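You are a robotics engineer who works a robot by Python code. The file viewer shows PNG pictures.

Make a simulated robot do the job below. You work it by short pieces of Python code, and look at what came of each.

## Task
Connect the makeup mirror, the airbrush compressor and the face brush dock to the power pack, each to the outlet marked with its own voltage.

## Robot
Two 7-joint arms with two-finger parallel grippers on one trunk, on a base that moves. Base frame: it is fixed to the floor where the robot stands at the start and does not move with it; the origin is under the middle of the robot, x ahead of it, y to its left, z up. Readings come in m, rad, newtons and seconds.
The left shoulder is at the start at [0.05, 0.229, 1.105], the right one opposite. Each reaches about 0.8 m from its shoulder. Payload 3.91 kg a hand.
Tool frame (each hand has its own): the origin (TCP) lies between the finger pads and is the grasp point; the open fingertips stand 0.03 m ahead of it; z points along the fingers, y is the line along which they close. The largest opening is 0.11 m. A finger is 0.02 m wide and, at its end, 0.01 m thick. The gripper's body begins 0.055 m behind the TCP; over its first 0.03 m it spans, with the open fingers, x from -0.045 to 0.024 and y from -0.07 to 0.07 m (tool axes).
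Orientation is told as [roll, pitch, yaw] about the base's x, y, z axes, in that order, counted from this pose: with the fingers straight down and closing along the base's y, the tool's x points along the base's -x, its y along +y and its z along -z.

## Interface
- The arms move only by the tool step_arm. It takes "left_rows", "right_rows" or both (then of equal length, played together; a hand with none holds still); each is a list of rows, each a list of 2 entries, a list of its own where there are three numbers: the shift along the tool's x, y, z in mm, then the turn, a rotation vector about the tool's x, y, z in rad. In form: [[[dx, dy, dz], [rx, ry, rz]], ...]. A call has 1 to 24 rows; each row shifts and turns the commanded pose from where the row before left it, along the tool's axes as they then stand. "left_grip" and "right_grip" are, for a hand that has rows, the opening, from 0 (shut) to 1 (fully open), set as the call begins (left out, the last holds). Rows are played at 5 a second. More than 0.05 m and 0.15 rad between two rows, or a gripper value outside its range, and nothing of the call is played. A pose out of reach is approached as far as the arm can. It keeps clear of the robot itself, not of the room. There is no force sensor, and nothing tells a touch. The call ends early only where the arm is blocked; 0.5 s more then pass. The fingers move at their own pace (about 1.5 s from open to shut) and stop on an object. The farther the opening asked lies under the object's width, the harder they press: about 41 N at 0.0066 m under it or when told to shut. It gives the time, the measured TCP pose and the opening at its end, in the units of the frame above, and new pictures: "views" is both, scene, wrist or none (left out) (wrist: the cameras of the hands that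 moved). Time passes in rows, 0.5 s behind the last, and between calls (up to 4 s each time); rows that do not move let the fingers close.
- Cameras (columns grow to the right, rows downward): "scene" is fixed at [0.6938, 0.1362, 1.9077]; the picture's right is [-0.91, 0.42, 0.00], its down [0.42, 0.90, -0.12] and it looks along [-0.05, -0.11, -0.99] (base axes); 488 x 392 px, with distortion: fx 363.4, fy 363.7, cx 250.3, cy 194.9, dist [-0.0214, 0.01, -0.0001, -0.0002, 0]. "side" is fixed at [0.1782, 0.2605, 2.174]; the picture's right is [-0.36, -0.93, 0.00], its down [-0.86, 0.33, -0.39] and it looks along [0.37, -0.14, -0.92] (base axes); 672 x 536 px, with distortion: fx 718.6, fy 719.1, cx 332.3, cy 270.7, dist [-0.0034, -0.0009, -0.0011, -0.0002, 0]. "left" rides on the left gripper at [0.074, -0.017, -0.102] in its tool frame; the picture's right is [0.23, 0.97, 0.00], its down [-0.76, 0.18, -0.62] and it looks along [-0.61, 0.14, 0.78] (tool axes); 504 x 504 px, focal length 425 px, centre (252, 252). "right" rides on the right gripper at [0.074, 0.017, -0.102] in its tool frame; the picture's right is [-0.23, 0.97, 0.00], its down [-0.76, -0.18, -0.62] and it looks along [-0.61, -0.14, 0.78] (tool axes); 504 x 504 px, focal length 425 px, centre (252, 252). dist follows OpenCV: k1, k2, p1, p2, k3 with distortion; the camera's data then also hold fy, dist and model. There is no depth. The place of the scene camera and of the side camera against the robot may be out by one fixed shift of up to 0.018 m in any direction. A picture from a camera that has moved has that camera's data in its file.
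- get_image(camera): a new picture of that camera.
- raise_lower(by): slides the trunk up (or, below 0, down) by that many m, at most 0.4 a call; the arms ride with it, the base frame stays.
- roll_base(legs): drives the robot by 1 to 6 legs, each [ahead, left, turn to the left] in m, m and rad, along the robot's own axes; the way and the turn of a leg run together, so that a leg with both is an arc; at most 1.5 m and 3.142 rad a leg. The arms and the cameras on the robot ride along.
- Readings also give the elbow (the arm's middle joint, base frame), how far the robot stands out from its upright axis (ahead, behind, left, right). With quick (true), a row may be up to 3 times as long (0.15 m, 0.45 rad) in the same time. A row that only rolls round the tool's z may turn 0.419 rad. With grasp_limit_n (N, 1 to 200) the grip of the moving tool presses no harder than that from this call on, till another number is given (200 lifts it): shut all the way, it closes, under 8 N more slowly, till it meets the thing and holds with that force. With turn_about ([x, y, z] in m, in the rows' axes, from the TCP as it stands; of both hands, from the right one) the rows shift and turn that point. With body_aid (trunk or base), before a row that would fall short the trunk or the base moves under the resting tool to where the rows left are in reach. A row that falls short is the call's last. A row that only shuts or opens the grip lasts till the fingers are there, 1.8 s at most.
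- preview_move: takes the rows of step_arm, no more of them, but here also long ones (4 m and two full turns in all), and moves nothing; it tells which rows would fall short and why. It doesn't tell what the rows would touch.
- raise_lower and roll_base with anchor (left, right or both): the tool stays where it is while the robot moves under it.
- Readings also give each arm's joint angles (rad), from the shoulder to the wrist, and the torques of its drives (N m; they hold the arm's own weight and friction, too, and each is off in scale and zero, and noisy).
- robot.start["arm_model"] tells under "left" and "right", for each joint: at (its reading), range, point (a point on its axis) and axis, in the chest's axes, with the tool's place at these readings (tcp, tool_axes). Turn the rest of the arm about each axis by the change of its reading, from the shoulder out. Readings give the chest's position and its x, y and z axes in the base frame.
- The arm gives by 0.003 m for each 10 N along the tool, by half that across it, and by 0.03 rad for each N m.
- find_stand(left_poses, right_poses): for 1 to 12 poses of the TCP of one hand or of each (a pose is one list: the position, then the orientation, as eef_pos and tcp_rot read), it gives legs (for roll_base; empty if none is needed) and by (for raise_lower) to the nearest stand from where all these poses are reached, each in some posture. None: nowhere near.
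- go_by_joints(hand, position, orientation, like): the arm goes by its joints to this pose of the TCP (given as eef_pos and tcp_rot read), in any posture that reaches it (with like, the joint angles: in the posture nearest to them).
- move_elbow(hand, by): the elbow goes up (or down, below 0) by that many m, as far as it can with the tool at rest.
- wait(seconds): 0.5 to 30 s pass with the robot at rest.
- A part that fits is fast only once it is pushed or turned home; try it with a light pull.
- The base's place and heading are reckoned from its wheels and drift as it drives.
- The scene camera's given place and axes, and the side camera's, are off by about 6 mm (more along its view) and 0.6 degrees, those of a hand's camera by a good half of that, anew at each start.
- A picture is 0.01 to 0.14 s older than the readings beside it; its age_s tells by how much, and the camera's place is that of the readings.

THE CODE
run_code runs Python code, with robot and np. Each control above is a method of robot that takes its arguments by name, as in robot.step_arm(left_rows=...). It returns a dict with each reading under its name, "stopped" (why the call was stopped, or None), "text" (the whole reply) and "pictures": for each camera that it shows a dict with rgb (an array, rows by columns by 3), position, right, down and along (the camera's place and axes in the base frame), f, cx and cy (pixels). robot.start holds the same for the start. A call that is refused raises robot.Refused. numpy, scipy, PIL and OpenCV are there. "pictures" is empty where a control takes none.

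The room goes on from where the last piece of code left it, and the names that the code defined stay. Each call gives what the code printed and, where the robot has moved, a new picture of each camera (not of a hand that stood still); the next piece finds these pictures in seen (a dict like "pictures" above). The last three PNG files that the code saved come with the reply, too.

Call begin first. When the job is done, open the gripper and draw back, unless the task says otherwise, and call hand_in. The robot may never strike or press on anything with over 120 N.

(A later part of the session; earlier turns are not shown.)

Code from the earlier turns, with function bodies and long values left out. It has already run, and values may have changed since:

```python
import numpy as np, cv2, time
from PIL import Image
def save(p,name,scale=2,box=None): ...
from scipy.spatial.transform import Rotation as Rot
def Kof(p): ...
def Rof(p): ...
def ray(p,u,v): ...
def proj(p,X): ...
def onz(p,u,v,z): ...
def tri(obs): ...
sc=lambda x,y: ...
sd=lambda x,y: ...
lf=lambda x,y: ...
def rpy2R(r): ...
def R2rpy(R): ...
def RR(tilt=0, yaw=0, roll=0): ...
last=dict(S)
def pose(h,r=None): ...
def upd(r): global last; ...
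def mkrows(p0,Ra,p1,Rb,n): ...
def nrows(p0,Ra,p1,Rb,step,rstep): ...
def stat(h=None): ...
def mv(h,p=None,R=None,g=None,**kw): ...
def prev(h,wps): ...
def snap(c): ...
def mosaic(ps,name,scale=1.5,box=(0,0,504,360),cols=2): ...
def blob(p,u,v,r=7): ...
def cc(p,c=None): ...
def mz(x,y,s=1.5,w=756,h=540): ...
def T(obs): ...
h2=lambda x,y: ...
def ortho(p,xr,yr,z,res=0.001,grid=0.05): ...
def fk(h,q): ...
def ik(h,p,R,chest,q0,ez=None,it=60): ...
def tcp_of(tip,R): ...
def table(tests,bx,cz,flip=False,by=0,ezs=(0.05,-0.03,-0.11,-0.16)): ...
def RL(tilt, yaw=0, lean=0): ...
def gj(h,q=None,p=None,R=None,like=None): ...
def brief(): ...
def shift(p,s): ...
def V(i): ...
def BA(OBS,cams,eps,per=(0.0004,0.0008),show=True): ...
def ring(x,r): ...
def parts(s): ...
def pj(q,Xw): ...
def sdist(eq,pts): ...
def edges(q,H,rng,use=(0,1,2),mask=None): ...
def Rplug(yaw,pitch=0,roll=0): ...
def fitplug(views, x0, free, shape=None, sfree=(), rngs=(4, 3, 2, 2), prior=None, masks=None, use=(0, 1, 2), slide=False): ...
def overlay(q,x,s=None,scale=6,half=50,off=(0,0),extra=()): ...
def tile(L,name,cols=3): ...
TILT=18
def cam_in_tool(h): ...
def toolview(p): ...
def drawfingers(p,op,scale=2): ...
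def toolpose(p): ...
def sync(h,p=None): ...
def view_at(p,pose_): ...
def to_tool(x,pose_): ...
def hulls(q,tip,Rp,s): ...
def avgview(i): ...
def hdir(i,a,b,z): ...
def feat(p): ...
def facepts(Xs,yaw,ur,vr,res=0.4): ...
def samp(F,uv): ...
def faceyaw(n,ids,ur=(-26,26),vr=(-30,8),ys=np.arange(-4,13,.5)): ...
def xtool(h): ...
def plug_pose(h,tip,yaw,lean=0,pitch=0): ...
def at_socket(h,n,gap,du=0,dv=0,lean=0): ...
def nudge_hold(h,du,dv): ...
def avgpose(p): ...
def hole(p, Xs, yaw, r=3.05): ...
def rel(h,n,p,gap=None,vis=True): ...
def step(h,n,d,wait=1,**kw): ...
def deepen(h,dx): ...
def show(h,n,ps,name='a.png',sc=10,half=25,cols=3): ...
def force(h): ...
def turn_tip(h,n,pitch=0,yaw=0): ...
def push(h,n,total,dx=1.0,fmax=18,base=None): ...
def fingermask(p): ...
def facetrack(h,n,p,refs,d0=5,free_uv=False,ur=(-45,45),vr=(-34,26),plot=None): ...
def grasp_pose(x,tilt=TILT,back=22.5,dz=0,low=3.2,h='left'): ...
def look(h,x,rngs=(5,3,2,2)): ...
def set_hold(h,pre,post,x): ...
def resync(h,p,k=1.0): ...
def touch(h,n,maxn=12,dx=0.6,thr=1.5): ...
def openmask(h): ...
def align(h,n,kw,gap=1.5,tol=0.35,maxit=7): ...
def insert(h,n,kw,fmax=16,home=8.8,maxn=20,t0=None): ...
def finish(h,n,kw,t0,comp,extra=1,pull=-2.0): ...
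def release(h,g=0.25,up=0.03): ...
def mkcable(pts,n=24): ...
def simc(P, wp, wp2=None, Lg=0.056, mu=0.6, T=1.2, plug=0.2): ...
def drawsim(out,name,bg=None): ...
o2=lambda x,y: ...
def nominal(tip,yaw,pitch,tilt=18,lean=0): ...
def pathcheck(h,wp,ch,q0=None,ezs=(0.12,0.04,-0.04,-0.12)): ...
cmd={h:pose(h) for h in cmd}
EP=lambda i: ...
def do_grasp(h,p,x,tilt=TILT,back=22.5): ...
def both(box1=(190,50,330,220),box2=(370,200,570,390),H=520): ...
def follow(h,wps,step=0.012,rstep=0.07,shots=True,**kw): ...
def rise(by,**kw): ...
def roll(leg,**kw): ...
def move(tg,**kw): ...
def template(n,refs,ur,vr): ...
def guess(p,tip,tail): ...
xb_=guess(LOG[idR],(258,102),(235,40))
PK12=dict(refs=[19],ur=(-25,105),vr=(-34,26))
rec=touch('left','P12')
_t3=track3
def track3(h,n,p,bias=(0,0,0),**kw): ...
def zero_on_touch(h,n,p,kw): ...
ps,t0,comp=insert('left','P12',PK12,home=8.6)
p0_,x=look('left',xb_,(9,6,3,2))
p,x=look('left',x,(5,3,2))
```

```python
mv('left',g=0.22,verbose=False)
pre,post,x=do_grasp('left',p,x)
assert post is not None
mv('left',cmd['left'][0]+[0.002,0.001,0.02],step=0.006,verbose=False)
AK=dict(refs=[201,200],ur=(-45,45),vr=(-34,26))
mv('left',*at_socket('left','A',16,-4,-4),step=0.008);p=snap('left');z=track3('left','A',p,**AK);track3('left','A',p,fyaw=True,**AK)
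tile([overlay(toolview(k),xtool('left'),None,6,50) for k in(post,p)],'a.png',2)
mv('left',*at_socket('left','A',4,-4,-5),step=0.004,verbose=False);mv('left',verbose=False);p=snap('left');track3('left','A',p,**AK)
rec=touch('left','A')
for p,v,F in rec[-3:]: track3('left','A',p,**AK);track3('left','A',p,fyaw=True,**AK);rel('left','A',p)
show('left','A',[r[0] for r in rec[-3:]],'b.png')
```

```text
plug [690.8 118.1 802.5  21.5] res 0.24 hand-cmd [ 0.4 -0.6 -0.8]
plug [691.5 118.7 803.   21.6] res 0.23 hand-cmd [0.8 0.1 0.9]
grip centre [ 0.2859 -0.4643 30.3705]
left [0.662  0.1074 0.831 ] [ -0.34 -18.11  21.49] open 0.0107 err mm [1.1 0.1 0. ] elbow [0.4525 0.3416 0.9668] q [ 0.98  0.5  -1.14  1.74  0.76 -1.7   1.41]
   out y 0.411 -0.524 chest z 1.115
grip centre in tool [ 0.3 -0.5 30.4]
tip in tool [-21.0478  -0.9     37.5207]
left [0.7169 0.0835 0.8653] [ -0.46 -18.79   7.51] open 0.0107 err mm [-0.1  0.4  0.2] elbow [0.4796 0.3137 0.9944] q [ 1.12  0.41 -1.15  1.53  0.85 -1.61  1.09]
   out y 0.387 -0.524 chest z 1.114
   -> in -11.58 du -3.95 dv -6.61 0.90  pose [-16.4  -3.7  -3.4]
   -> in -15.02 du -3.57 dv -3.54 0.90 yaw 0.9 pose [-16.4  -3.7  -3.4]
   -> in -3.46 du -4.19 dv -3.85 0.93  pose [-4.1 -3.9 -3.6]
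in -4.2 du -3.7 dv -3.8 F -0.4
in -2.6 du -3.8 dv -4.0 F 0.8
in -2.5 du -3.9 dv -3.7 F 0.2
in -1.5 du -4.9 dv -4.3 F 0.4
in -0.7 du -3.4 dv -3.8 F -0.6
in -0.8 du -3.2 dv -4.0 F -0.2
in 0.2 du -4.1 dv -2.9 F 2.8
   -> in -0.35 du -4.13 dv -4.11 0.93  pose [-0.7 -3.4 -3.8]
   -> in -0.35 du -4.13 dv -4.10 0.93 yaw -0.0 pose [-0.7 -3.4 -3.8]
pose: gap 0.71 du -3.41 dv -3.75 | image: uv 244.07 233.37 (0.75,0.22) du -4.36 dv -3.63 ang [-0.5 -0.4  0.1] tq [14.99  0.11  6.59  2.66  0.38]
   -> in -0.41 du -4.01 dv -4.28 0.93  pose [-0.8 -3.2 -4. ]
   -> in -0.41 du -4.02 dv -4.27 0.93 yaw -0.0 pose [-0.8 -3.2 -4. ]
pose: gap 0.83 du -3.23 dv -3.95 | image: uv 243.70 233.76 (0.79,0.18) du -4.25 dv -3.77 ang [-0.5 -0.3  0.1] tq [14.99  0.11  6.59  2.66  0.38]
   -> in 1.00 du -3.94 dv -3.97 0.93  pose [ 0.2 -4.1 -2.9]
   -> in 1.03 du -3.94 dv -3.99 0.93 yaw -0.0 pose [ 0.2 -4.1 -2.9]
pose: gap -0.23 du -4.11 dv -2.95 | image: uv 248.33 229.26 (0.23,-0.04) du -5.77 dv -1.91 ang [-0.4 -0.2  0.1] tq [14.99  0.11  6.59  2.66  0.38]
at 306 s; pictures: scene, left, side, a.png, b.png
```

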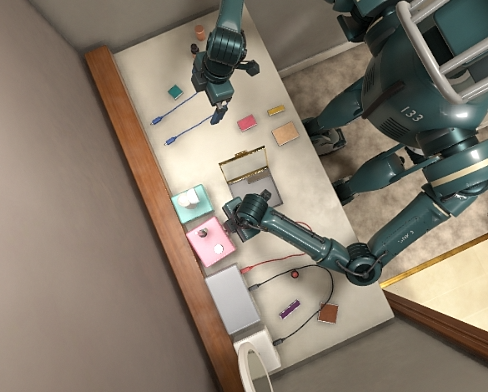

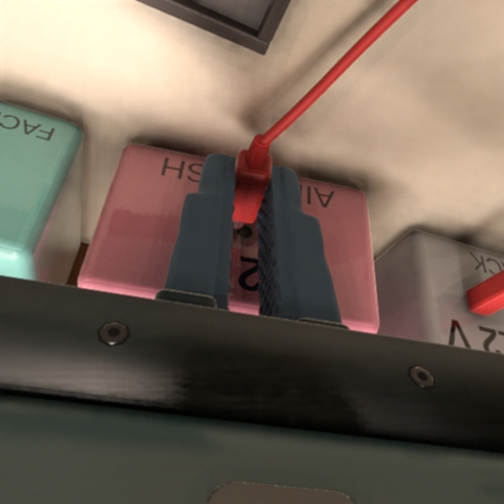

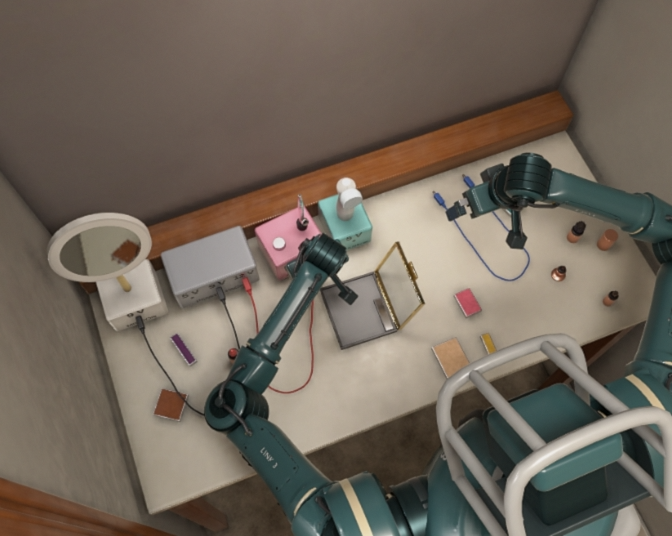

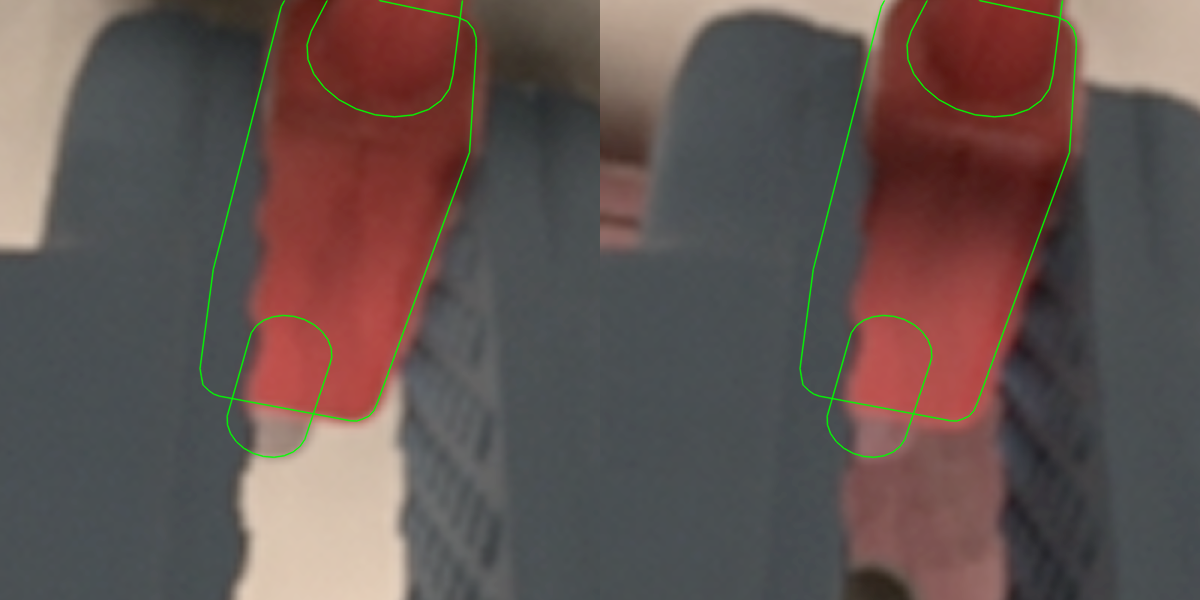

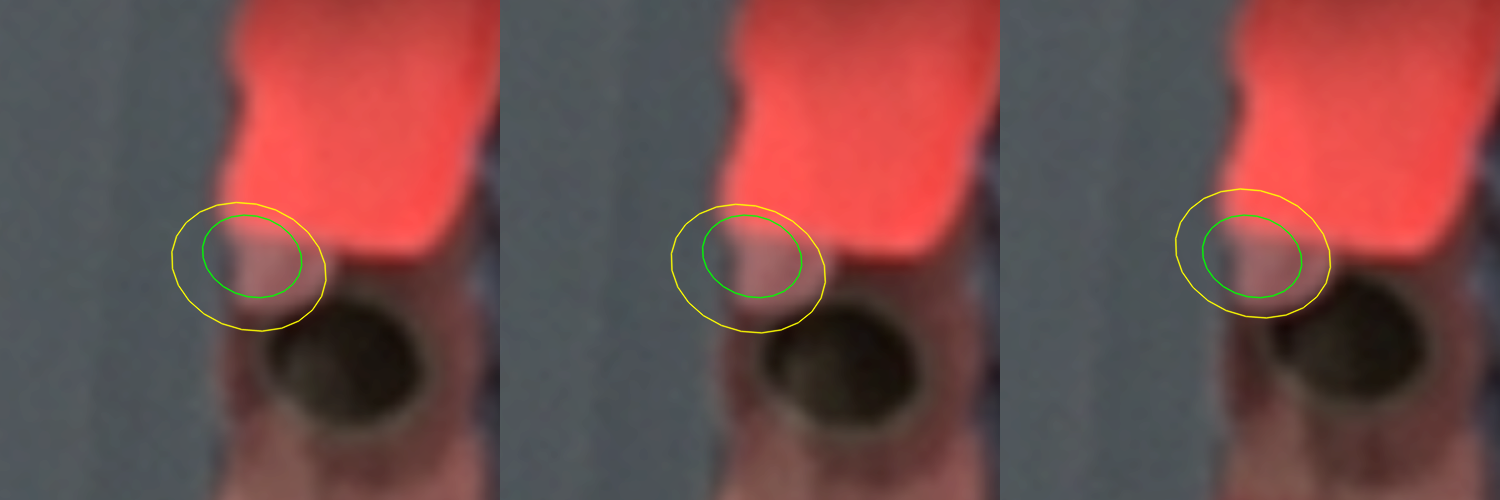

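```python
AK['bias']=np.array([1.0,0.3,-1.3])
def Fest(h,t0):
    lev,t=force(h);w=np.array([0,0,0,0,1,1,0.]);return (w*lev*(t-t0)).sum()/(w*lev**2).sum()
def insert(h,n,kw,fmax=15,home=8.5,maxn=20,t0=None,comp=0):
    if t0 is None: t0=force(h)[1]
    ps=[];zs=[]
    for i in range(maxn):
        pp,_=push(h,n,1,dx=1.0,fmax=99,base=t0);p=pp[-1];ps.append(p);z=track3(h,n,p,fyaw=True,**kw);zs.append(z[0]);F=Fest(h,t0)
        if F>fmax or (z[0]>home and F>11.5) or (len(zs)>3 and min(zs[-3:])>home):break
        if F>6 and comp==0: turn_tip(h,n,0.5);comp=0.5
    return ps,t0,comp
step('left','A',[-3,0,0],wait=0)
p,z=align('left','A',AK,tol=0.45,maxit=5)
ps,t0,comp=insert('left','A',AK,maxn=15)
show('left','A',[p]+ps[1::max(1,len(ps)//4)][:4]+[ps[-1]],sc=6,half=40)
```

```text
-> in -2.29 du -4.62 dv -1.93 0.93  pose [-1.8 -4.1 -2.5]
   -> in -1.76 du -0.56 dv -0.72 0.93  pose [-1.  -0.2 -2.3]
   -> in -1.20 du 0.23 dv 0.31 0.93  pose [-0.5  0.2 -1. ]
in -0.5 du 0.3 dv -1.0 | cmd in -0.8 | F 0.6 N ang [-0.4 -0.2  0.1] [-0.2 -0.4 -0.5  0.5 -0.1  0.1  0. ]
   -> in -1.21 du 0.33 dv 0.40 0.93 yaw 0.1 pose [-0.5  0.3 -1. ]
in 0.4 du -0.5 dv -0.6 | cmd in 0.2 | F 0.4 N ang [-0.4 -0.3  0.2] [ 0.1 -1.   0.2  0.4 -0.1  0.  -0. ]
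   -> in 0.05 du -0.34 dv -0.21 0.93 yaw -0.0 pose [ 0.4 -0.5 -0.6]
in 1.4 du 0.3 dv -1.2 | cmd in 1.2 | F 1.9 N ang [-0.4 -0.2  0. ] [ 0.1 -0.7  0.3  0.1 -0.3  0.2 -0. ]
   -> in 0.76 du -0.30 dv -0.17 0.92 yaw -0.1 pose [ 1.4  0.3 -1.2]
in 2.3 du -0.4 dv -0.9 | cmd in 2.2 | F 2.9 N ang [-0.4 -0.2  0. ] [ 0.6 -0.2  0.4 -0.1 -0.6  0.2  0. ]
   -> in 1.39 du -0.30 dv -0.16 0.92 yaw -0.0 pose [ 2.3 -0.4 -0.9]
in 2.7 du -0.4 dv -0.8 | cmd in 3.2 | F 3.2 N ang [-0.4 -0.2  0. ] [ 1.1 -0.4  0.5 -0.2 -0.6  0.3 -0. ]
   -> in 1.64 du -0.27 dv -0.16 0.92 yaw -0.1 pose [ 2.7 -0.4 -0.8]
in 3.7 du -0.3 dv -1.3 | cmd in 4.2 | F 4.5 N ang [ 0.  -0.2  0.1] [ 1.6 -0.4  0.5  0.1 -0.8  0.6 -0.1]
   -> in 2.28 du -0.26 dv -0.06 0.92 yaw 0.1 pose [ 3.7 -0.3 -1.3]
in 4.2 du 0.5 dv -1.1 | cmd in 5.2 | F 5.4 N ang [ 0.  -0.1 -0. ] [ 1.4  0.6  0.7 -0.4 -1.   0.6 -0. ]
   -> in 3.18 du -0.26 dv -0.15 0.92 yaw 0.1 pose [ 4.2  0.5 -1.1]
in 4.4 du 0.5 dv -1.1 | cmd in 6.2 | F 6.4 N ang [ 0.  -0.1  0. ] [ 1.5 -0.6  0.3 -0.4 -1.1  0.8  0.1]
   -> in 3.21 du -0.26 dv -0.10 0.92 yaw 0.1 pose [ 4.4  0.5 -1.1]
in 5.7 du 0.1 dv -0.4 | cmd in 7.2 | F 7.4 N ang [0.  0.1 0.1] [ 2.4  0.2  0.8 -0.5 -1.3  0.9 -0.1]
   -> in 3.88 du -0.24 dv -0.09 0.93 yaw 0.1 pose [ 5.7  0.1 -0.4]
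in 6.1 du 0.0 dv -0.4 | cmd in 8.2 | F 8.6 N ang [ 0.   0.1 -0. ] [ 1.9  0.1  1.  -1.  -1.4  1.1 -0.1]
   -> in 4.29 du -0.23 dv -0.14 0.93 yaw 0.1 pose [ 6.1  0.  -0.4]
in 5.8 du -0.1 dv -1.2 | cmd in 9.2 | F 9.1 N ang [-0.   0.2  0. ] [ 2.   0.2  0.9 -1.  -1.5  1.1 -0. ]
   -> in 4.33 du -0.21 dv -0.12 0.93 yaw 0.1 pose [ 5.8 -0.1 -1.2]
in 7.3 du 0.3 dv -1.2 | cmd in 10.2 | F 9.3 N ang [-0.1 -0.3 -0.1] [ 2.   0.8  1.  -0.8 -1.6  1.1 -0. ]
   -> in 6.45 du -0.24 dv -0.16 0.92 yaw 0.1 pose [ 7.3  0.3 -1.2]
in 7.8 du 0.3 dv -1.2 | cmd in 11.2 | F 9.1 N ang [-0.1 -0.4 -0. ] [ 2.1  0.4  0.5 -0.9 -1.6  1.1 -0. ]
   -> in 6.96 du -0.22 dv -0.18 0.92 yaw 0.1 pose [ 7.8  0.3 -1.2]
in 9.4 du 0.1 dv -1.6 | cmd in 12.2 | F 8.6 N ang [ 0.  -0.4  0. ] [ 1.6  1.3  1.  -0.3 -1.4  1.2 -0. ]
   -> in 8.49 du -0.25 dv -0.12 0.92 yaw 0.0 pose [ 9.4  0.1 -1.6]
in 9.8 du 0.1 dv -1.6 | cmd in 13.2 | F 8.6 N ang [ 0.  -0.4 -0. ] [ 2.   0.5  1.  -0.6 -1.4  1.1 -0.1]
   -> in 8.93 du -0.26 dv -0.15 0.91 yaw 0.0 pose [ 9.8  0.1 -1.6]
at 315 s; pictures: scene, left, side, a.png
```

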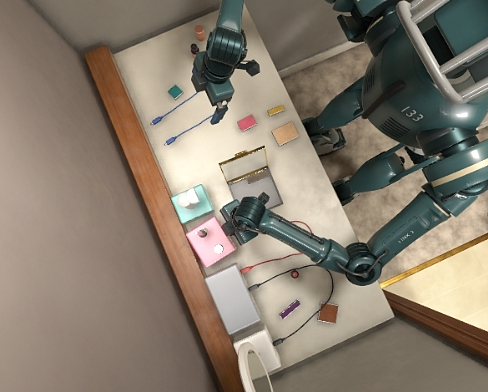

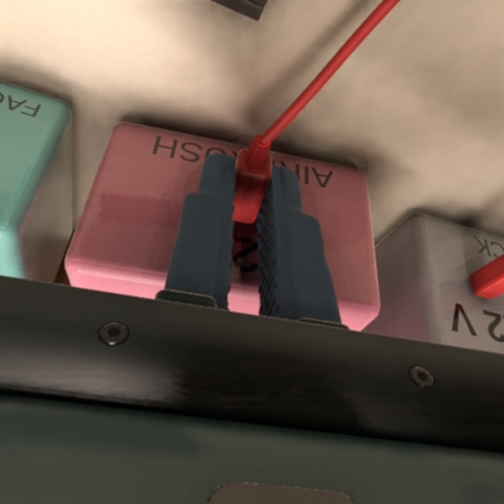

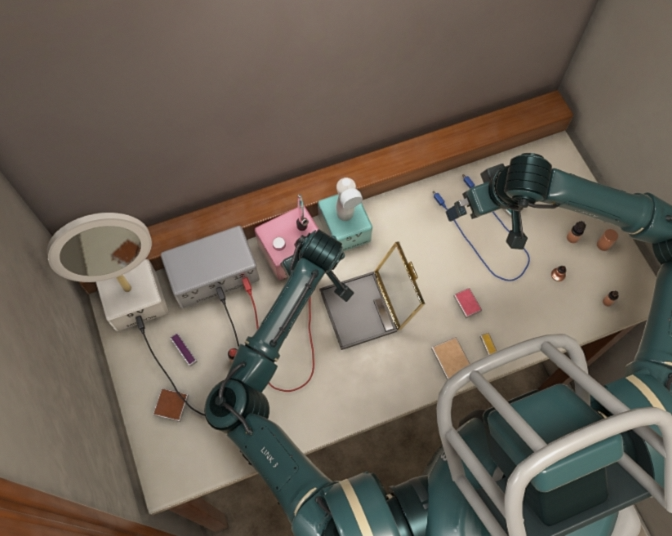

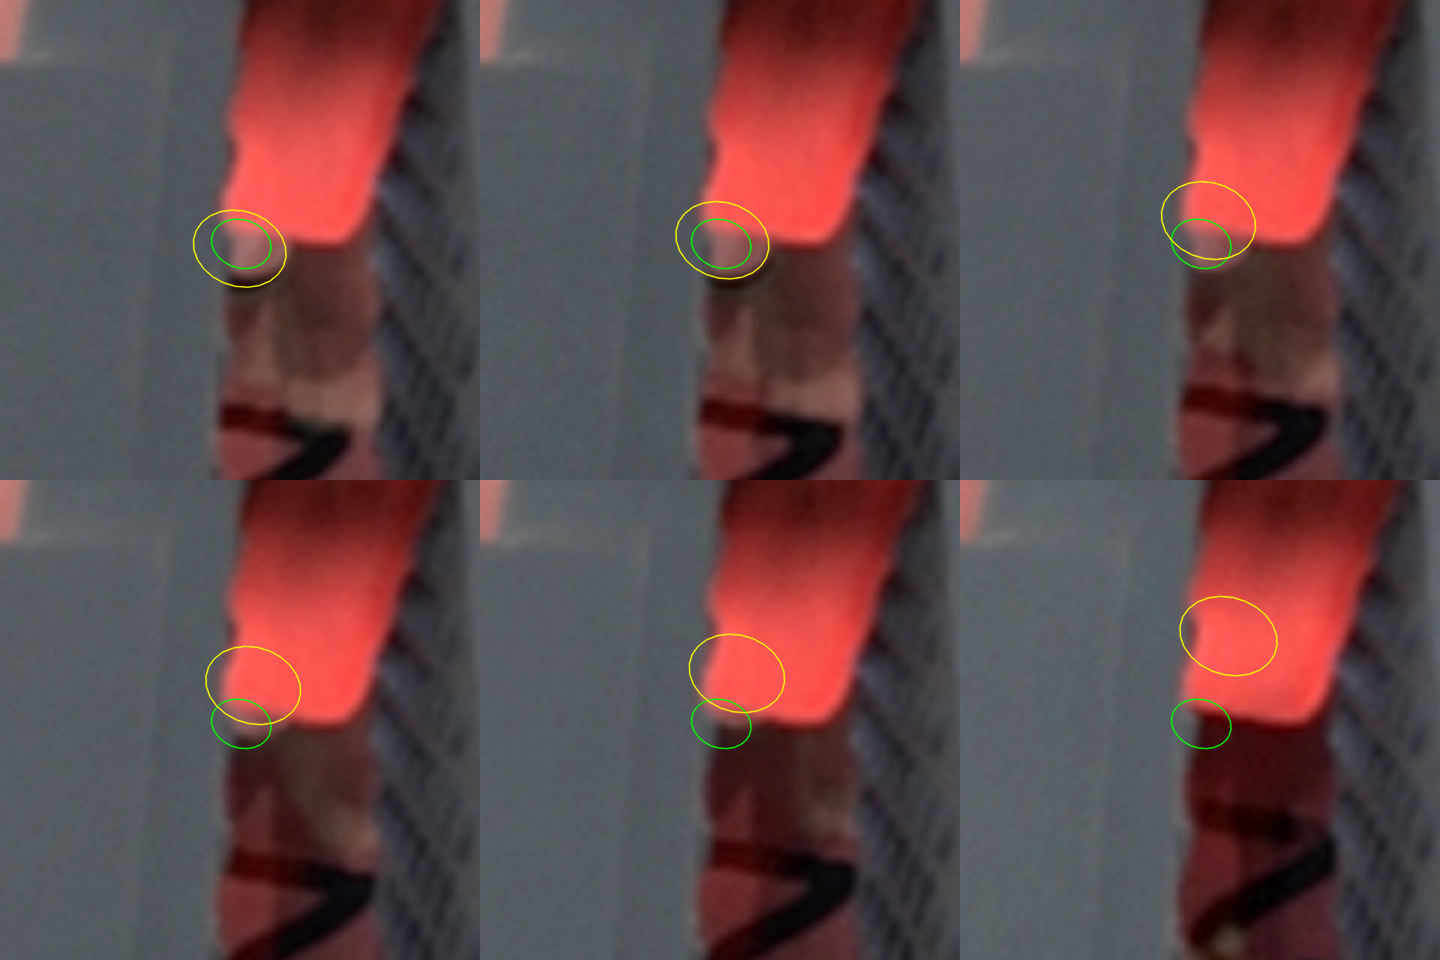

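```python
def finish(h,n,kw,t0,comp,extra=3,pull=-2.0):
    for i in range(extra):
        pp,_=push(h,n,1,dx=1.0,fmax=99,base=t0);z0=track3(h,n,pp[-1],fyaw=True,**kw)
        if Fest(h,t0)>12.5:break
    turn_tip(h,n,-comp)
    for i in range(12):
        F=Fest(h,t0)
        if F<pull:break
        d=1.5 if F>5 else 0.8
        pp,_=push(h,n,d,dx=-d,fmax=99,base=t0);z=track3(h,n,pp[-1],fyaw=True,**kw)
        if z[0]<z0[0]-0.7: print('COMES OUT');return False
    pp,_=push(h,n,2.0,dx=1.0,fmax=99,base=t0);z=track3(h,n,pp[-1],fyaw=True,**kw)
    return True
if finish('left','A',AK,t0,comp):
    a=release('left',g=0.24)
    mv('left',[0.67,0.10,0.95],RR(TILT,0),step=0.012);b=snap('left')
    mv('left',[0.69,0.25,1.0],RR(30,0),step=0.015)
    mosaic([a,b],'a.png',3,(130,60,430,300))
    Image.fromarray(ortho(snap('scene'),(0.4,0.9),(-0.6,0.55),0.803,0.0008)).save('b.png')
```

```text
in 9.8 du 0.0 dv -1.0 | cmd in 14.2 | F 11.2 N ang [ 0.  -0.3 -0. ] [ 2.6  0.1  1.1 -0.8 -1.7  1.6 -0.1]
   -> in 9.10 du -0.24 dv -0.16 0.92 yaw 0.1 pose [ 9.8  0.  -1. ]
in 9.7 du 0.1 dv -1.1 | cmd in 15.2 | F 12.4 N ang [ 0.1 -0.1  0.1] [ 2.8  1.6  1.9 -1.2 -1.9  1.8 -0.1]
   -> in 9.15 du -0.22 dv -0.19 0.92 yaw 0.1 pose [ 9.7  0.1 -1.1]
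in 9.4 du -0.4 dv -1.4 | cmd in 16.2 | F 14.2 N ang [0. 0. 0.] [ 3.2  0.4  1.5 -1.2 -2.2  2.  -0.1]
   -> in 9.12 du -0.23 dv -0.17 0.92 yaw 0.1 pose [ 9.4 -0.4 -1.4]
!! off target left [-6.  -1.5  1.3] 0.55
in 9.7 du 0.3 dv -1.2 | cmd in 14.7 | F 13.1 N ang [-0.   0.6  0.1] [ 2.3  1.7  1.4 -1.  -2.1  1.8 -0. ]
   -> in 9.19 du -0.25 dv -0.29 0.92 yaw 0.0 pose [ 9.7  0.3 -1.2]
in 9.7 du 0.0 dv -0.4 | cmd in 13.2 | F 7.7 N ang [-0.2  0.2  0. ] [ 1.1  0.9  1.   0.1 -1.4  0.9  0. ]
   -> in 9.09 du -0.23 dv -0.18 0.92 yaw 0.0 pose [ 9.7  0.  -0.4]
in 9.9 du -0.3 dv -1.4 | cmd in 11.7 | F 5.2 N ang [-0.2 -0.   0.1] [ 0.7  0.7  0.8 -0.1 -0.9  0.5  0. ]
   -> in 9.10 du -0.22 dv -0.13 0.92 yaw 0.1 pose [ 9.9 -0.3 -1.4]
in 9.7 du 0.5 dv -1.2 | cmd in 10.2 | F 2.5 N ang [-0.3 -0.2  0.1] [-0.1  0.3 -0.2  0.4 -0.5  0.1 -0. ]
   -> in 9.04 du -0.17 dv -0.06 0.92 yaw 0.1 pose [ 9.7  0.5 -1.2]
in 9.6 du 0.1 dv -0.8 | cmd in 9.4 | F -0.7 N ang [-0.2 -0.4 -0. ] [-0.8  0.5 -0.1  0.7 -0.1 -0.4  0. ]
   -> in 9.04 du -0.24 dv -0.10 0.92 yaw -0.0 pose [ 9.6  0.1 -0.8]
in 9.5 du 0.7 dv -1.5 | cmd in 8.6 | F -3.3 N ang [-0.2 -0.6  0. ] [-1.2 -0.2 -0.7  1.3  0.4 -0.7  0.1]
   -> in 9.05 du -0.24 dv -0.08 0.91 yaw -0.0 pose [ 9.5  0.7 -1.5]
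in 9.6 du 0.7 dv -1.5 | cmd in 9.6 | F -2.8 N ang [-0.2 -0.5  0. ] [-0.9  0.3 -1.   0.8  0.3 -0.6  0.1]
in 10.1 du -0.2 dv -0.4 | cmd in 10.6 | F -0.9 N ang [-0.3 -0.5 -0. ] [-0.  -0.4 -0.7  0.2  0.  -0.3 -0. ]
   -> in 9.02 du -0.20 dv -0.08 0.92 yaw 0.1 pose [10.1 -0.2 -0.4]
left [0.7324 0.0888 0.8966] [ -0.11 -18.68   7.33] open 0.0266 err mm [-0.9 -1.4  1.7] elbow [0.4899 0.3089 1.0123] q [ 1.18  0.39 -1.13  1.48  0.89 -1.65  1.04]
   out y 0.384 -0.524 chest z 1.115
left [0.6696 0.0994 0.9505] [ -0.29 -18.28   0.06] open 0.0266 err mm [-0.4 -0.6  0.5] elbow [0.4761 0.348  1.0225] q [ 1.2   0.52 -1.04  1.8   1.02 -1.8   1.05]
   out y 0.418 -0.524 chest z 1.115
left [0.6883 0.2509 1.0018] [ -0.29 -30.25  -0.06] open 0.0266 err mm [-1.7  0.9  1.8] elbow [0.4006 0.4511 1.0484] q [ 1.16  0.94 -0.89  1.91  1.06 -1.61  0.78]
   out y 0.524 -0.524 chest z 1.115
at 327 s; pictures: scene, left, side, a.png, b.png
```

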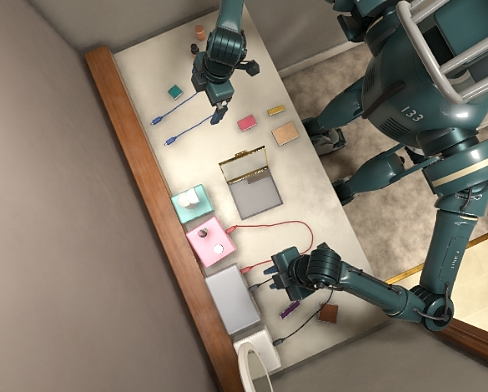

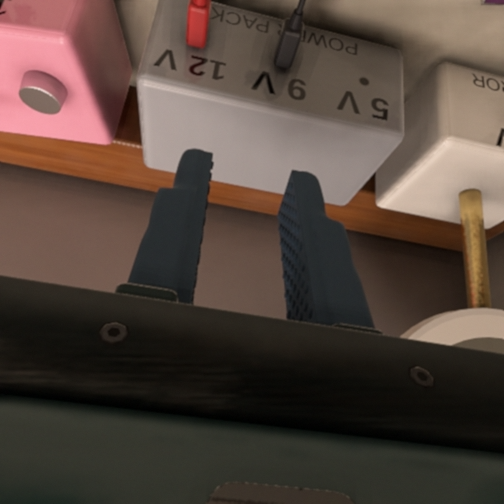

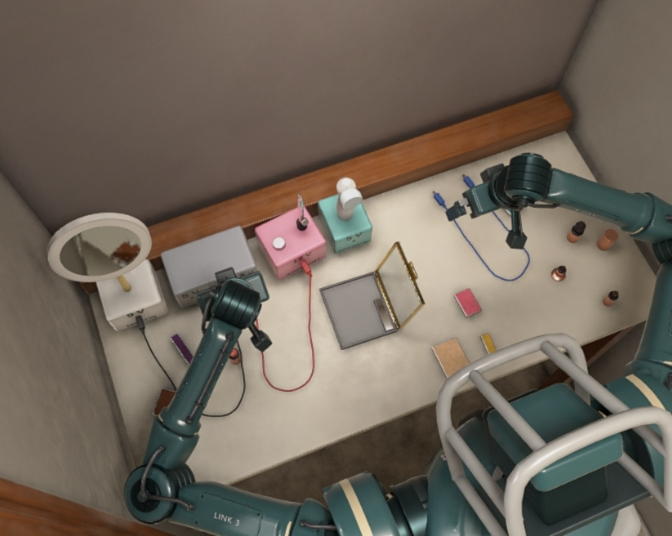

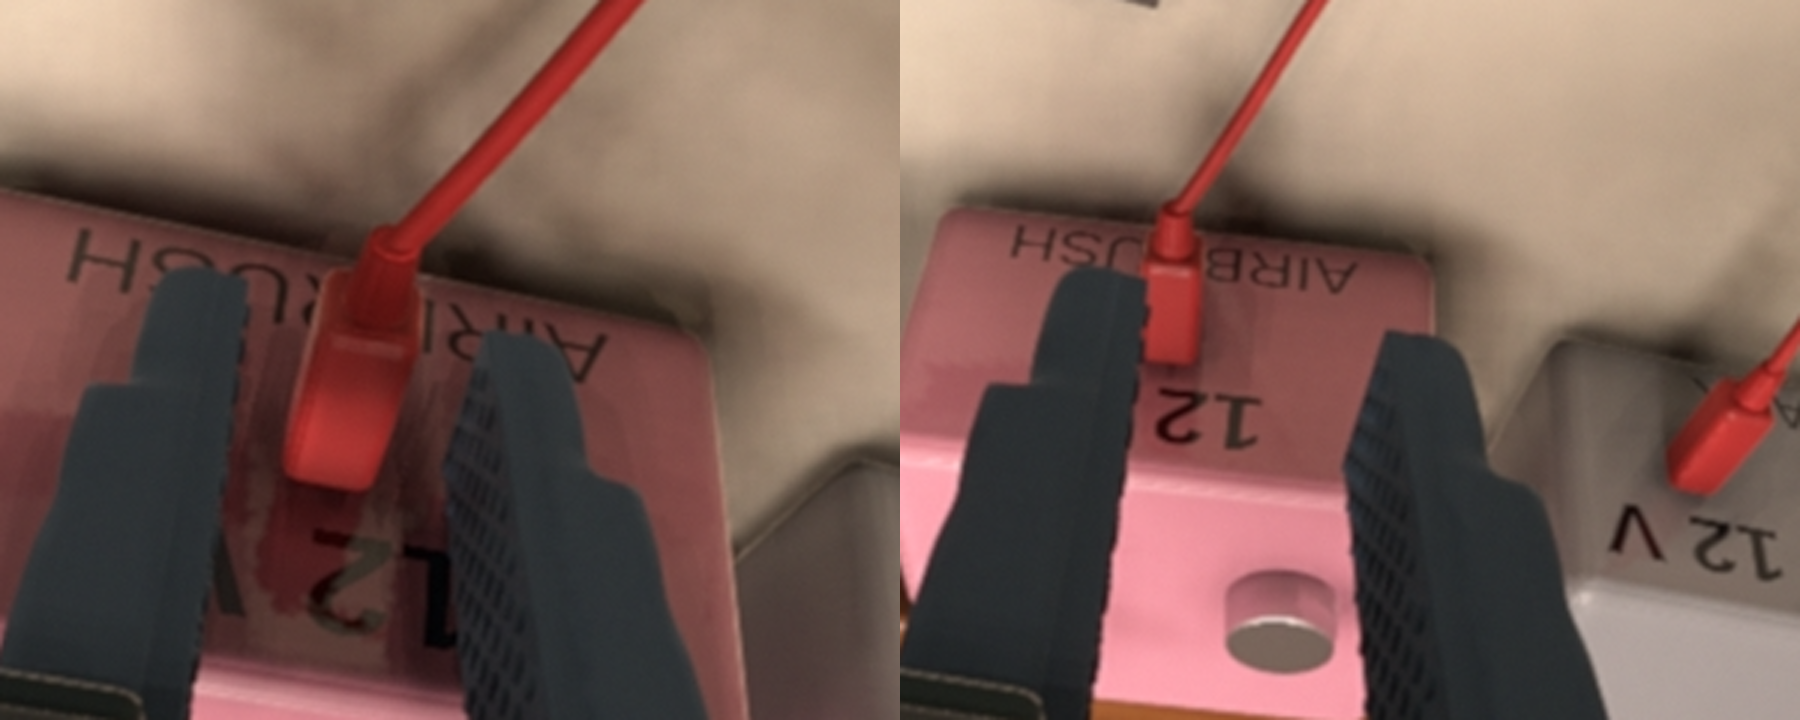

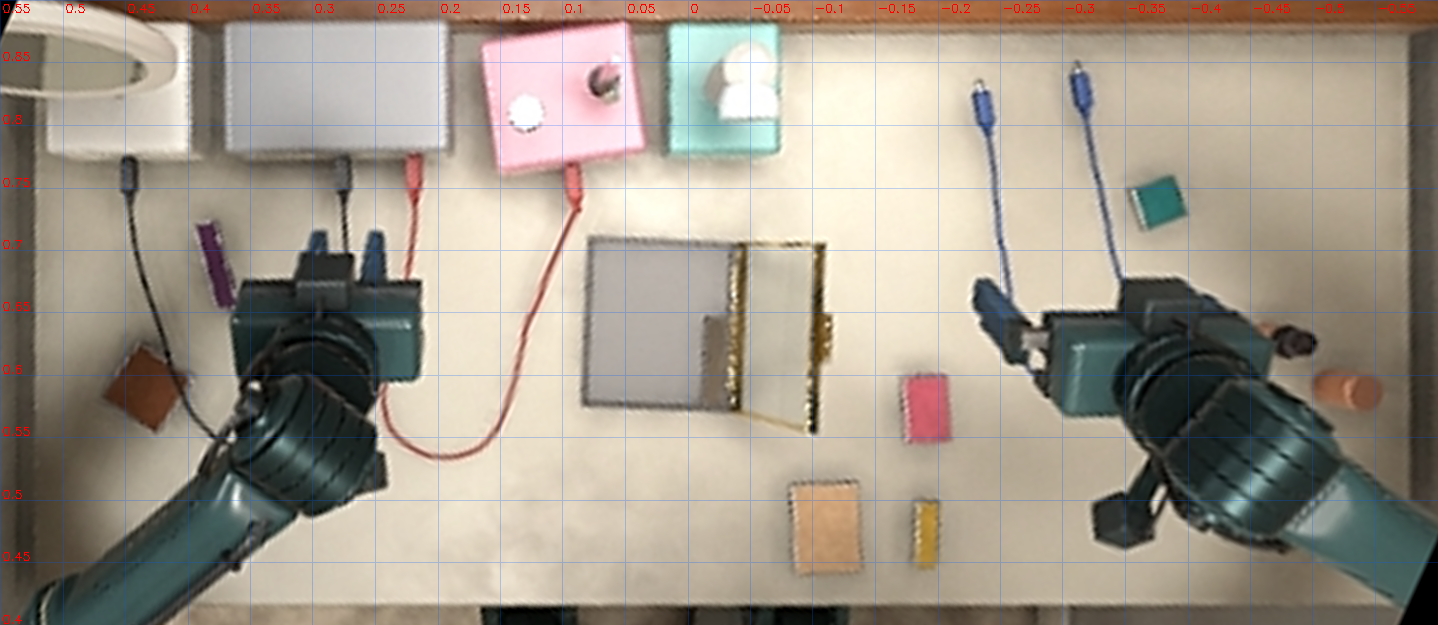

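```python
r=upd(robot.move_elbow(hand='left',by=-0.08));cmd['left']=pose('left');stat('left');brief()
def pc(h,items,base,cz,ezs=(0.12,0.05,-0.02,-0.09)):
    Rz=Rot.from_euler('z',base[2],degrees=True).as_matrix();c=np.array([base[0],base[1],cz]);q0=np.array(last[h+'_joint angles']);print(h,base,cz)
    for w in items:
        p,R=nominal(*w);pl=Rz.T@(p-c);Rl=Rz.T@R;wr=pl-0.19*Rl[:,2];o=[]
        for ez in ezs:
            q,el,er,ok=ik(h,pl,Rl,np.zeros(3),q0,wr[2]/2+ez);el=Rz@el+c
            o.append('%s (%.2f %.2f %.2f) j2 %.2f j6 %.1f j7 %.1f'%('ok' if ok and er<1e-3 else '--',*el,q[1],q[5],q[6]))
        print(' ',np.round(w[0],2),w[1:],'j4 %.1f'%q[3],' | '.join(o))
B=(0.19,-0.06,-17)
pc('left',[([0.835,-0.235,0.805],6,0,22),([0.79,-0.15,0.98],6,0,22),([0.72,-0.10,1.22],0,25,22)],B,1.08)
pc('right',[([0.85,-0.313,0.805],8,0,24),([0.80,-0.33,0.98],6,0,24),([0.72,-0.30,1.22],0,25,24)],B,1.08)
B=(0.17,-0.03,0)
pc('right',[([0.72,-0.1,1.22],0,25,24),([0.73,0.01,1.02],0,0,24,-24),([0.75,-0.022,0.84],0,0,24,-24),([0.785,-0.022,0.84],0,0,24,-24)],B,1.12)
pc('left',[([0.72,0.12,1.22],0,25,22),([0.73,0.30,1.0],0,0,22),([0.75,0.324,0.84],0,0,22),([0.78,0.324,0.84],0,0,22)],B,1.12,ezs=(0.05,-0.02,-0.09,-0.14))
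```

```text
left [0.6894 0.2489 1.0003] [ -0.34 -30.19  -0.06] open 0.0266 err mm [0. 0. 0.] elbow [0.4112 0.399  0.9787] q [ 0.89  0.7  -0.46  1.91  0.82 -1.86  0.6 ]
  out L y 0.477 R y -0.524
left (0.19, -0.06, -17) 1.08
  [ 0.84 -0.24  0.8 ] (6, 0, 22) j4 0.8 -- (0.52 -0.06 1.15) j2 -0.45 j6 -0.8 j7 1.1 | ok (0.58 -0.00 1.09) j2 -0.14 j6 -1.1 j7 1.3 | ok (0.58 0.01 1.02) j2 -0.08 j6 -1.4 j7 1.3 | ok (0.53 -0.03 0.95) j2 -0.30 j6 -1.6 j7 0.9
  [ 0.79 -0.15  0.98] (6, 0, 22) j4 1.4 ok (0.56 0.10 1.25) j2 0.17 j6 -1.2 j7 1.4 | ok (0.60 0.13 1.18) j2 0.29 j6 -1.5 j7 1.5 | ok (0.61 0.12 1.11) j2 0.29 j6 -1.8 j7 1.4 | ok (0.61 0.09 1.04) j2 0.18 j6 -2.0 j7 1.3
  [ 0.72 -0.1   1.22] (0, 25, 22) j4 1.7 ok (0.47 0.19 1.34) j2 0.36 j6 -1.4 j7 1.4 | ok (0.55 0.19 1.27) j2 0.43 j6 -1.8 j7 1.4 | -- (0.59 0.15 1.20) j2 0.35 j6 -2.1 j7 1.3 | -- (0.61 0.08 1.13) j2 0.14 j6 -2.4 j7 1.0
right (0.19, -0.06, -17) 1.08
  [ 0.85 -0.31  0.8 ] (8, 0, 24) j4 0.8 -- (0.47 -0.32 1.15) j2 -0.18 j6 0.6 j7 -3.4 | ok (0.46 -0.40 1.09) j2 0.12 j6 0.8 j7 -2.9 | ok (0.45 -0.41 1.02) j2 0.17 j6 1.1 j7 -2.9 | -- (0.45 -0.36 0.95) j2 -0.01 j6 1.4 j7 -3.1
  [ 0.8  -0.33  0.98] (6, 0, 24) j4 1.2 ok (0.40 -0.41 1.25) j2 0.18 j6 0.9 j7 -2.9 | ok (0.41 -0.46 1.18) j2 0.35 j6 1.2 j7 -2.7 | ok (0.43 -0.47 1.11) j2 0.37 j6 1.4 j7 -2.7 | ok (0.44 -0.44 1.04) j2 0.25 j6 1.7 j7 -2.8
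  [ 0.72 -0.3   1.22] (0, 25, 24) j4 1.6 ok (0.27 -0.44 1.34) j2 0.42 j6 0.9 j7 -2.4 | ok (0.32 -0.49 1.27) j2 0.55 j6 1.2 j7 -2.3 | ok (0.37 -0.50 1.20) j2 0.52 j6 1.5 j7 -2.4 | ok (0.43 -0.47 1.13) j2 0.34 j6 1.8 j7 -2.5
right (0.17, -0.03, 0) 1.12
  [ 0.72 -0.1   1.22] (0, 25, 24) j4 1.7 ok (0.39 -0.36 1.36) j2 0.41 j6 1.2 j7 -1.8 | ok (0.45 -0.38 1.29) j2 0.47 j6 1.5 j7 -1.9 | ok (0.50 -0.37 1.22) j2 0.41 j6 1.8 j7 -2.0 | -- (0.52 -0.32 1.15) j2 0.24 j6 2.1 j7 -2.2
  [0.73 0.01 1.02] (0, 0, 24, -24) j4 1.1 ok (0.46 -0.16 1.28) j2 -0.29 j6 1.4 j7 -2.0 | ok (0.51 -0.19 1.21) j2 -0.16 j6 1.8 j7 -2.0 | ok (0.52 -0.19 1.14) j2 -0.17 j6 2.0 j7 -2.1 | -- (0.51 -0.16 1.07) j2 -0.28 j6 2.2 j7 -2.4
  [ 0.75 -0.02  0.84] (0, 0, 24, -24) j4 1.1 ok (0.50 -0.15 1.19) j2 -0.32 j6 1.1 j7 -1.9 | ok (0.53 -0.20 1.12) j2 -0.13 j6 1.5 j7 -1.9 | ok (0.52 -0.22 1.05) j2 -0.07 j6 1.7 j7 -2.0 | ok (0.49 -0.20 0.98) j2 -0.13 j6 1.9 j7 -2.3
  [ 0.78 -0.02  0.84] (0, 0, 24, -24) j4 0.9 -- (0.47 -0.09 1.19) j2 -0.58 j6 0.9 j7 -2.2 | ok (0.52 -0.18 1.12) j2 -0.20 j6 1.4 j7 -2.0 | ok (0.52 -0.20 1.05) j2 -0.14 j6 1.6 j7 -2.1 | -- (0.48 -0.17 0.98) j2 -0.23 j6 1.8 j7 -2.4
left (0.17, -0.03, 0) 1.12
  [0.72 0.12 1.22] (0, 25, 22) j4 1.8 ok (0.41 0.38 1.29) j2 0.69 j6 -1.4 j7 1.1 | ok (0.46 0.37 1.22) j2 0.66 j6 -1.7 j7 1.1 | ok (0.50 0.33 1.15) j2 0.49 j6 -2.0 j7 0.9 | -- (0.52 0.27 1.10) j2 0.26 j6 -2.2 j7 0.7
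  [0.73 0.3  1.  ] (0, 0, 22) j4 1.7 ok (0.37 0.46 1.21) j2 1.03 j6 -1.2 j7 0.7 | ok (0.38 0.46 1.14) j2 1.09 j6 -1.5 j7 0.6 | ok (0.40 0.45 1.07) j2 0.98 j6 -1.7 j7 0.6 | ok (0.42 0.42 1.02) j2 0.82 j6 -1.9 j7 0.5
  [0.75 0.32 0.84] (0, 0, 22) j4 1.6 ok (0.39 0.46 1.13) j2 1.05 j6 -1.0 j7 0.7 | ok (0.38 0.46 1.06) j2 1.06 j6 -1.2 j7 0.6 | ok (0.37 0.44 0.99) j2 0.92 j6 -1.4 j7 0.5 | ok (0.37 0.40 0.94) j2 0.74 j6 -1.6 j7 0.3
  [0.78 0.32 0.84] (0, 0, 22) j4 1.5 ok (0.41 0.44 1.13) j2 0.96 j6 -0.9 j7 0.6 | ok (0.40 0.44 1.06) j2 0.98 j6 -1.2 j7 0.5 | ok (0.40 0.42 0.99) j2 0.84 j6 -1.4 j7 0.4 | ok (0.40 0.38 0.94) j2 0.65 j6 -1.6 j7 0.2
at 328 s; pictures: scene, side
```

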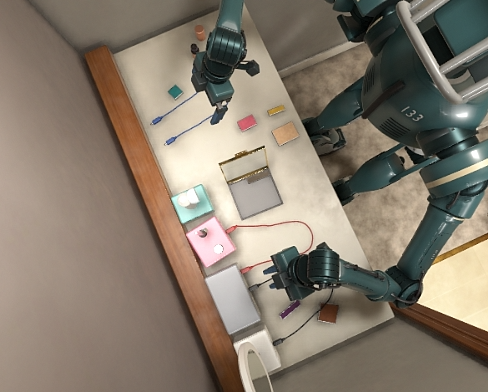

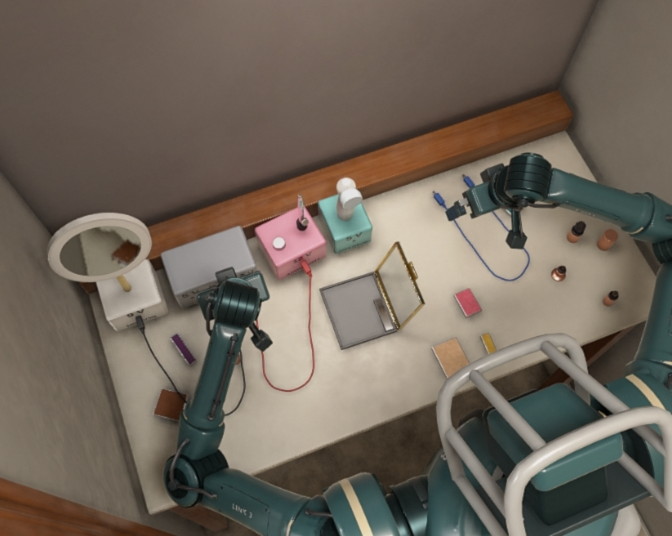

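```python
def elb(): return 'elbows L %s R %s'%(np.round(last['left_elbow'],3),np.round(last['right_elbow'],3))
def guard():
    for h,bad in(('left',last['left_elbow'][1]>0.435),('right',last['right_elbow'][1]<-0.50)):
        if bad:
            e0=np.array(last[h+'_elbow']);upd(robot.move_elbow(hand=h,by=-0.05));print('guard',h,e0,'->',np.array(last[h+'_elbow']))
            if last['left_elbow'][1]>0.45 or last['right_elbow'][1]<-0.515: raise RuntimeError('elbow near wall')
def go(tg,seg=0.05,step=0.015,rstep=0.08,**kw):
    T={h:(np.array(cmd[h][0] if p is None else p,float),cmd[h][1] if R is None else R) for h,(p,R) in tg.items()};A={h:cmd[h] for h in T}
    n=max(nrows(*A[h],*T[h],seg,0.3) for h in T)
    for i in range(1,n+1):
        s=i/n;move({h:(A[h][0]+s*(T[h][0]-A[h][0]),A[h][1]@Rot.from_rotvec(s*Rot.from_matrix(A[h][1].T@T[h][1]).as_rotvec()).as_matrix()) for h in T},step=step,rstep=rstep,verbose=False,**(kw if i==1 else {}));guard()
    for h in T:stat(h)
go({'left':([0.68,0.14,1.04],RR(30,10)),'right':([0.71,-0.15,1.07],RR(25,0))})
r=upd(robot.move_elbow(hand='right',by=-0.06));cmd['right']=pose('right');print(elb())
def predict(leg):
    b=np.array(last['robot x, y, heading']);R1=Rot.from_euler('z',b[2]).as_matrix();R2=Rot.from_euler('z',b[2]+leg[2]).as_matrix();Rm=Rot.from_euler('z',b[2]+leg[2]/2).as_matrix()
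    c=np.r_[b[:2],0];c2=c+Rm@[leg[0],leg[1],0];print('base',c2)
    for k in('left_elbow','left_eef_pos','right_elbow','right_eef_pos'):print(k,c2+R2@R1.T@(np.array(last[k])-c))
predict([0.052,-0.03,-0.26])
```

```text
left [0.6812 0.1406 1.0395] [  0.34 -30.14  10.2 ] open 0.0266 err mm [ 1.2  0.6 -0.5] elbow [0.4739 0.3779 1.0889] q [ 1.44  0.63 -1.12  1.88  1.04 -1.83  1.23]
right [ 0.7099 -0.1487  1.0701] [  0.17 -25.04   0.17] open 0.1097 err mm [-0.1  1.3  0.1] elbow [ 0.4865 -0.3957  1.1457] q [ 1.66  0.55 -1.29  1.63 -1.86  1.68 -2.12]
elbows L [0.474 0.375 1.088] R [ 0.497 -0.372  1.09 ]
base [ 0.2097 -0.0554  0.    ]
left_elbow [0.6126 0.2451 1.0882]
left_eef_pos [ 0.7511 -0.0347  1.0412]
right_elbow [ 0.4424 -0.4823  1.0898]
right_eef_pos [ 0.7052 -0.3217  1.0722]
at 332 s; pictures: scene, right, left, side
```

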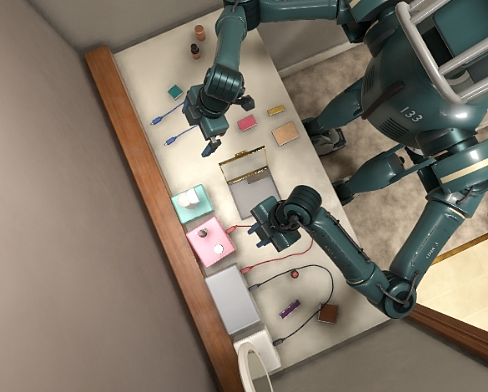

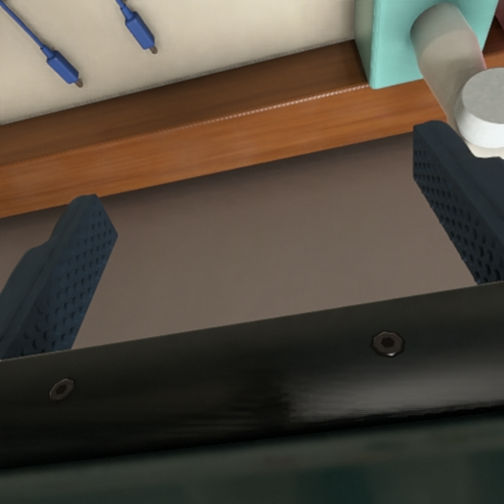

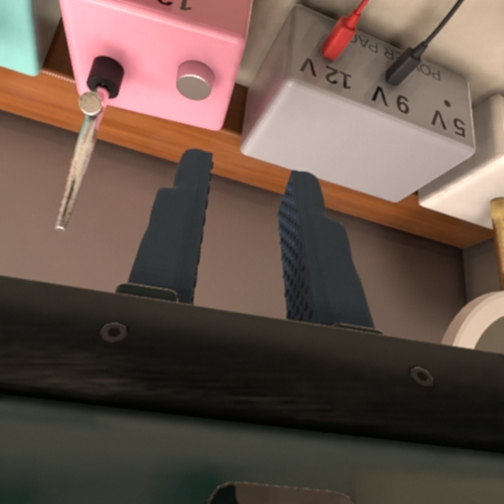

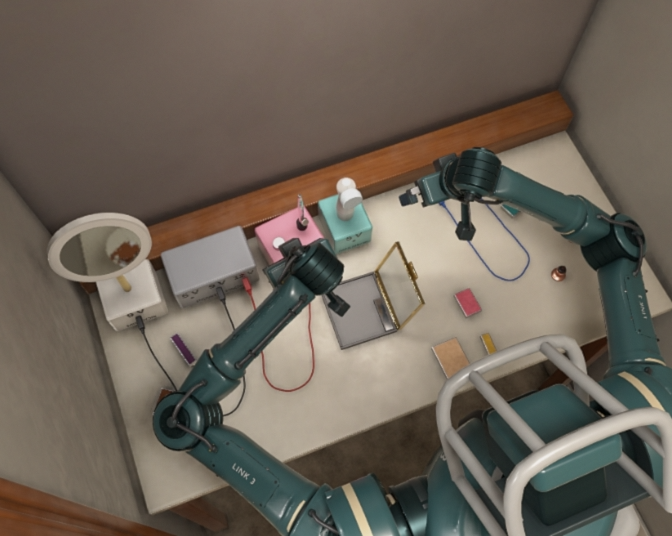

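```python
go({'left':([0.655,0.13,1.085],RR(38,15))})
predict([0.052,-0.03,-0.26])
roll([0.052,-0.03,-0.26]);print(elb())
go({'right':([0.79,-0.385,1.06],RR(22,-20))},grip={'right':0.27})
```

```text
!! off target left [ 1.6  0.6 -2.5] 0.51
left [0.655  0.1298 1.0844] [  0.   -38.04  15.36] open 0.0266 err mm [ 0.  -0.2 -0.6] elbow [0.4684 0.3798 1.1585] q [ 1.7   0.65 -1.33  1.99  1.11 -1.82  1.48]
base [ 0.2096 -0.0554  0.    ]
left_elbow [0.6081 0.251  1.1585]
left_eef_pos [ 0.7242 -0.0386  1.0844]
right_elbow [ 0.443  -0.4796  1.09  ]
right_eef_pos [ 0.7057 -0.3221  1.0698]
None [0.2075, -0.0532, -0.258]
left [ 0.7224 -0.034   1.0837] [  0.   -37.93   0.92] open 0.0266 err mm [0. 0. 0.] elbow [0.6061 0.2517 1.1579] q [ 1.7   0.65 -1.33  1.99  1.11 -1.82  1.48]
right [ 0.7071 -0.3176  1.0709] [  0.17 -25.1  -14.32] open 0.1097 err mm [0. 0. 0.] elbow [ 0.4461 -0.4786  1.0874] q [ 1.41  0.45 -0.95  1.64 -2.11  1.89 -2.22]
  out L y 0.412 R y -0.474
elbows L [0.606 0.252 1.158] R [ 0.446 -0.479  1.087]
right [ 0.79   -0.3869  1.0599] [  0.17 -22.06 -19.82] open 0.0298 err mm [ 0.  -1.9 -0.1] elbow [ 0.4634 -0.4561  1.112 ] q [ 1.53  0.36 -1.05  1.1  -2.11  1.71 -2.46]
at 339 s; pictures: scene, right, left, side
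```

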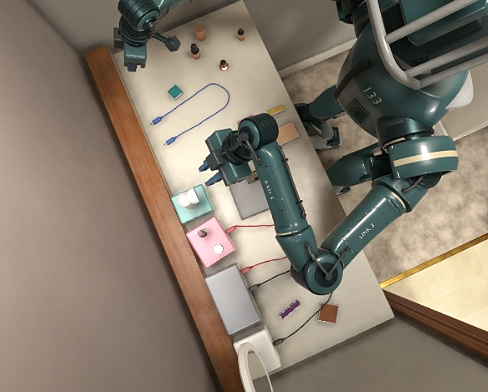

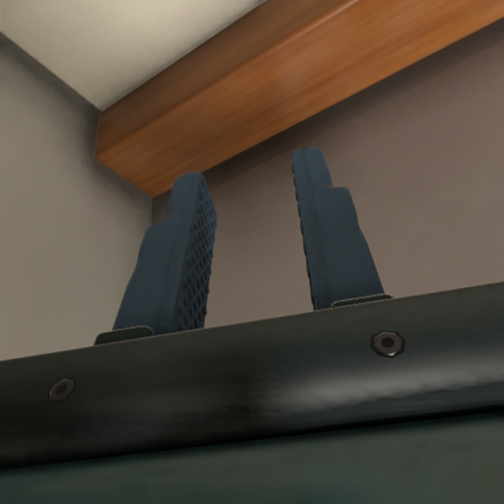

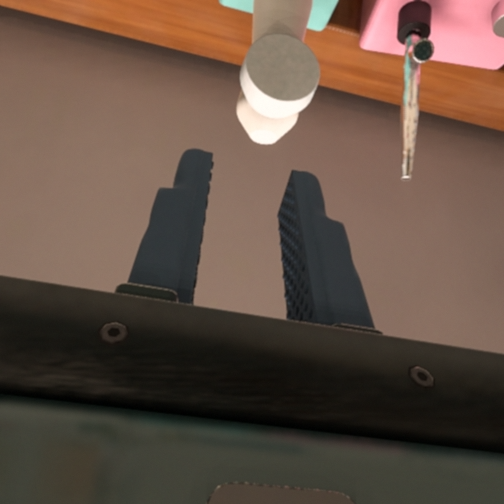

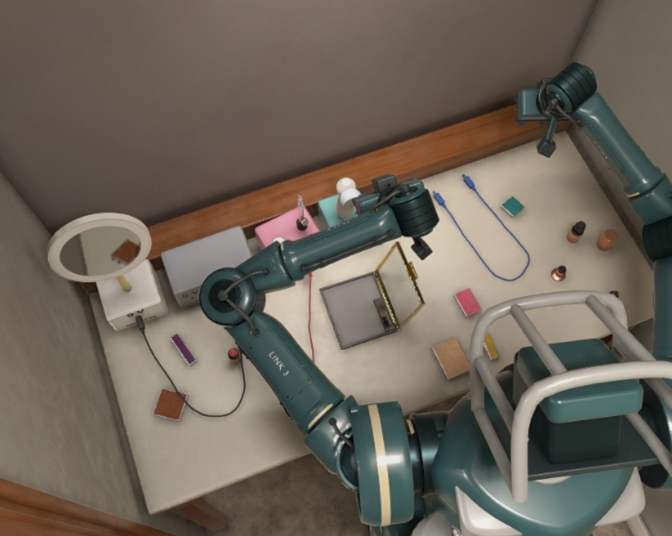

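```python
go({'left':([0.74,-0.21,1.04],RR(28,5))})
go({'left':([0.775,-0.238,0.93],RR(22,6))});p=snap('left');print(elb())
xu1=np.array([834.5,-234.5,804,6,0,0])
prev('left',[grasp_pose(xu1,22)])
tile([overlay(view_at(p,avgpose(p)),xu1,None,4,80)],'a.png',1)
```

```text
left [ 0.7406 -0.2087  1.0404] [ -0.06 -27.9    4.81] open 0.0266 err mm [0.6 1.3 0.4] elbow [0.6141 0.0755 1.1597] q [ 1.69  0.07 -1.43  1.31  1.15 -1.73  1.51]
left [ 0.7762 -0.239   0.9321] [  0.29 -22.     5.9 ] open 0.0266 err mm [ 1.2 -1.   2.1] elbow [0.5996 0.0343 1.1068] q [ 1.45 -0.07 -1.47  0.97  1.03 -1.53  1.39]
elbows L [0.6   0.034 1.107] R [ 0.464 -0.454  1.113]
every row is in reach
at 347 s; pictures: scene, left, side, a.png
```

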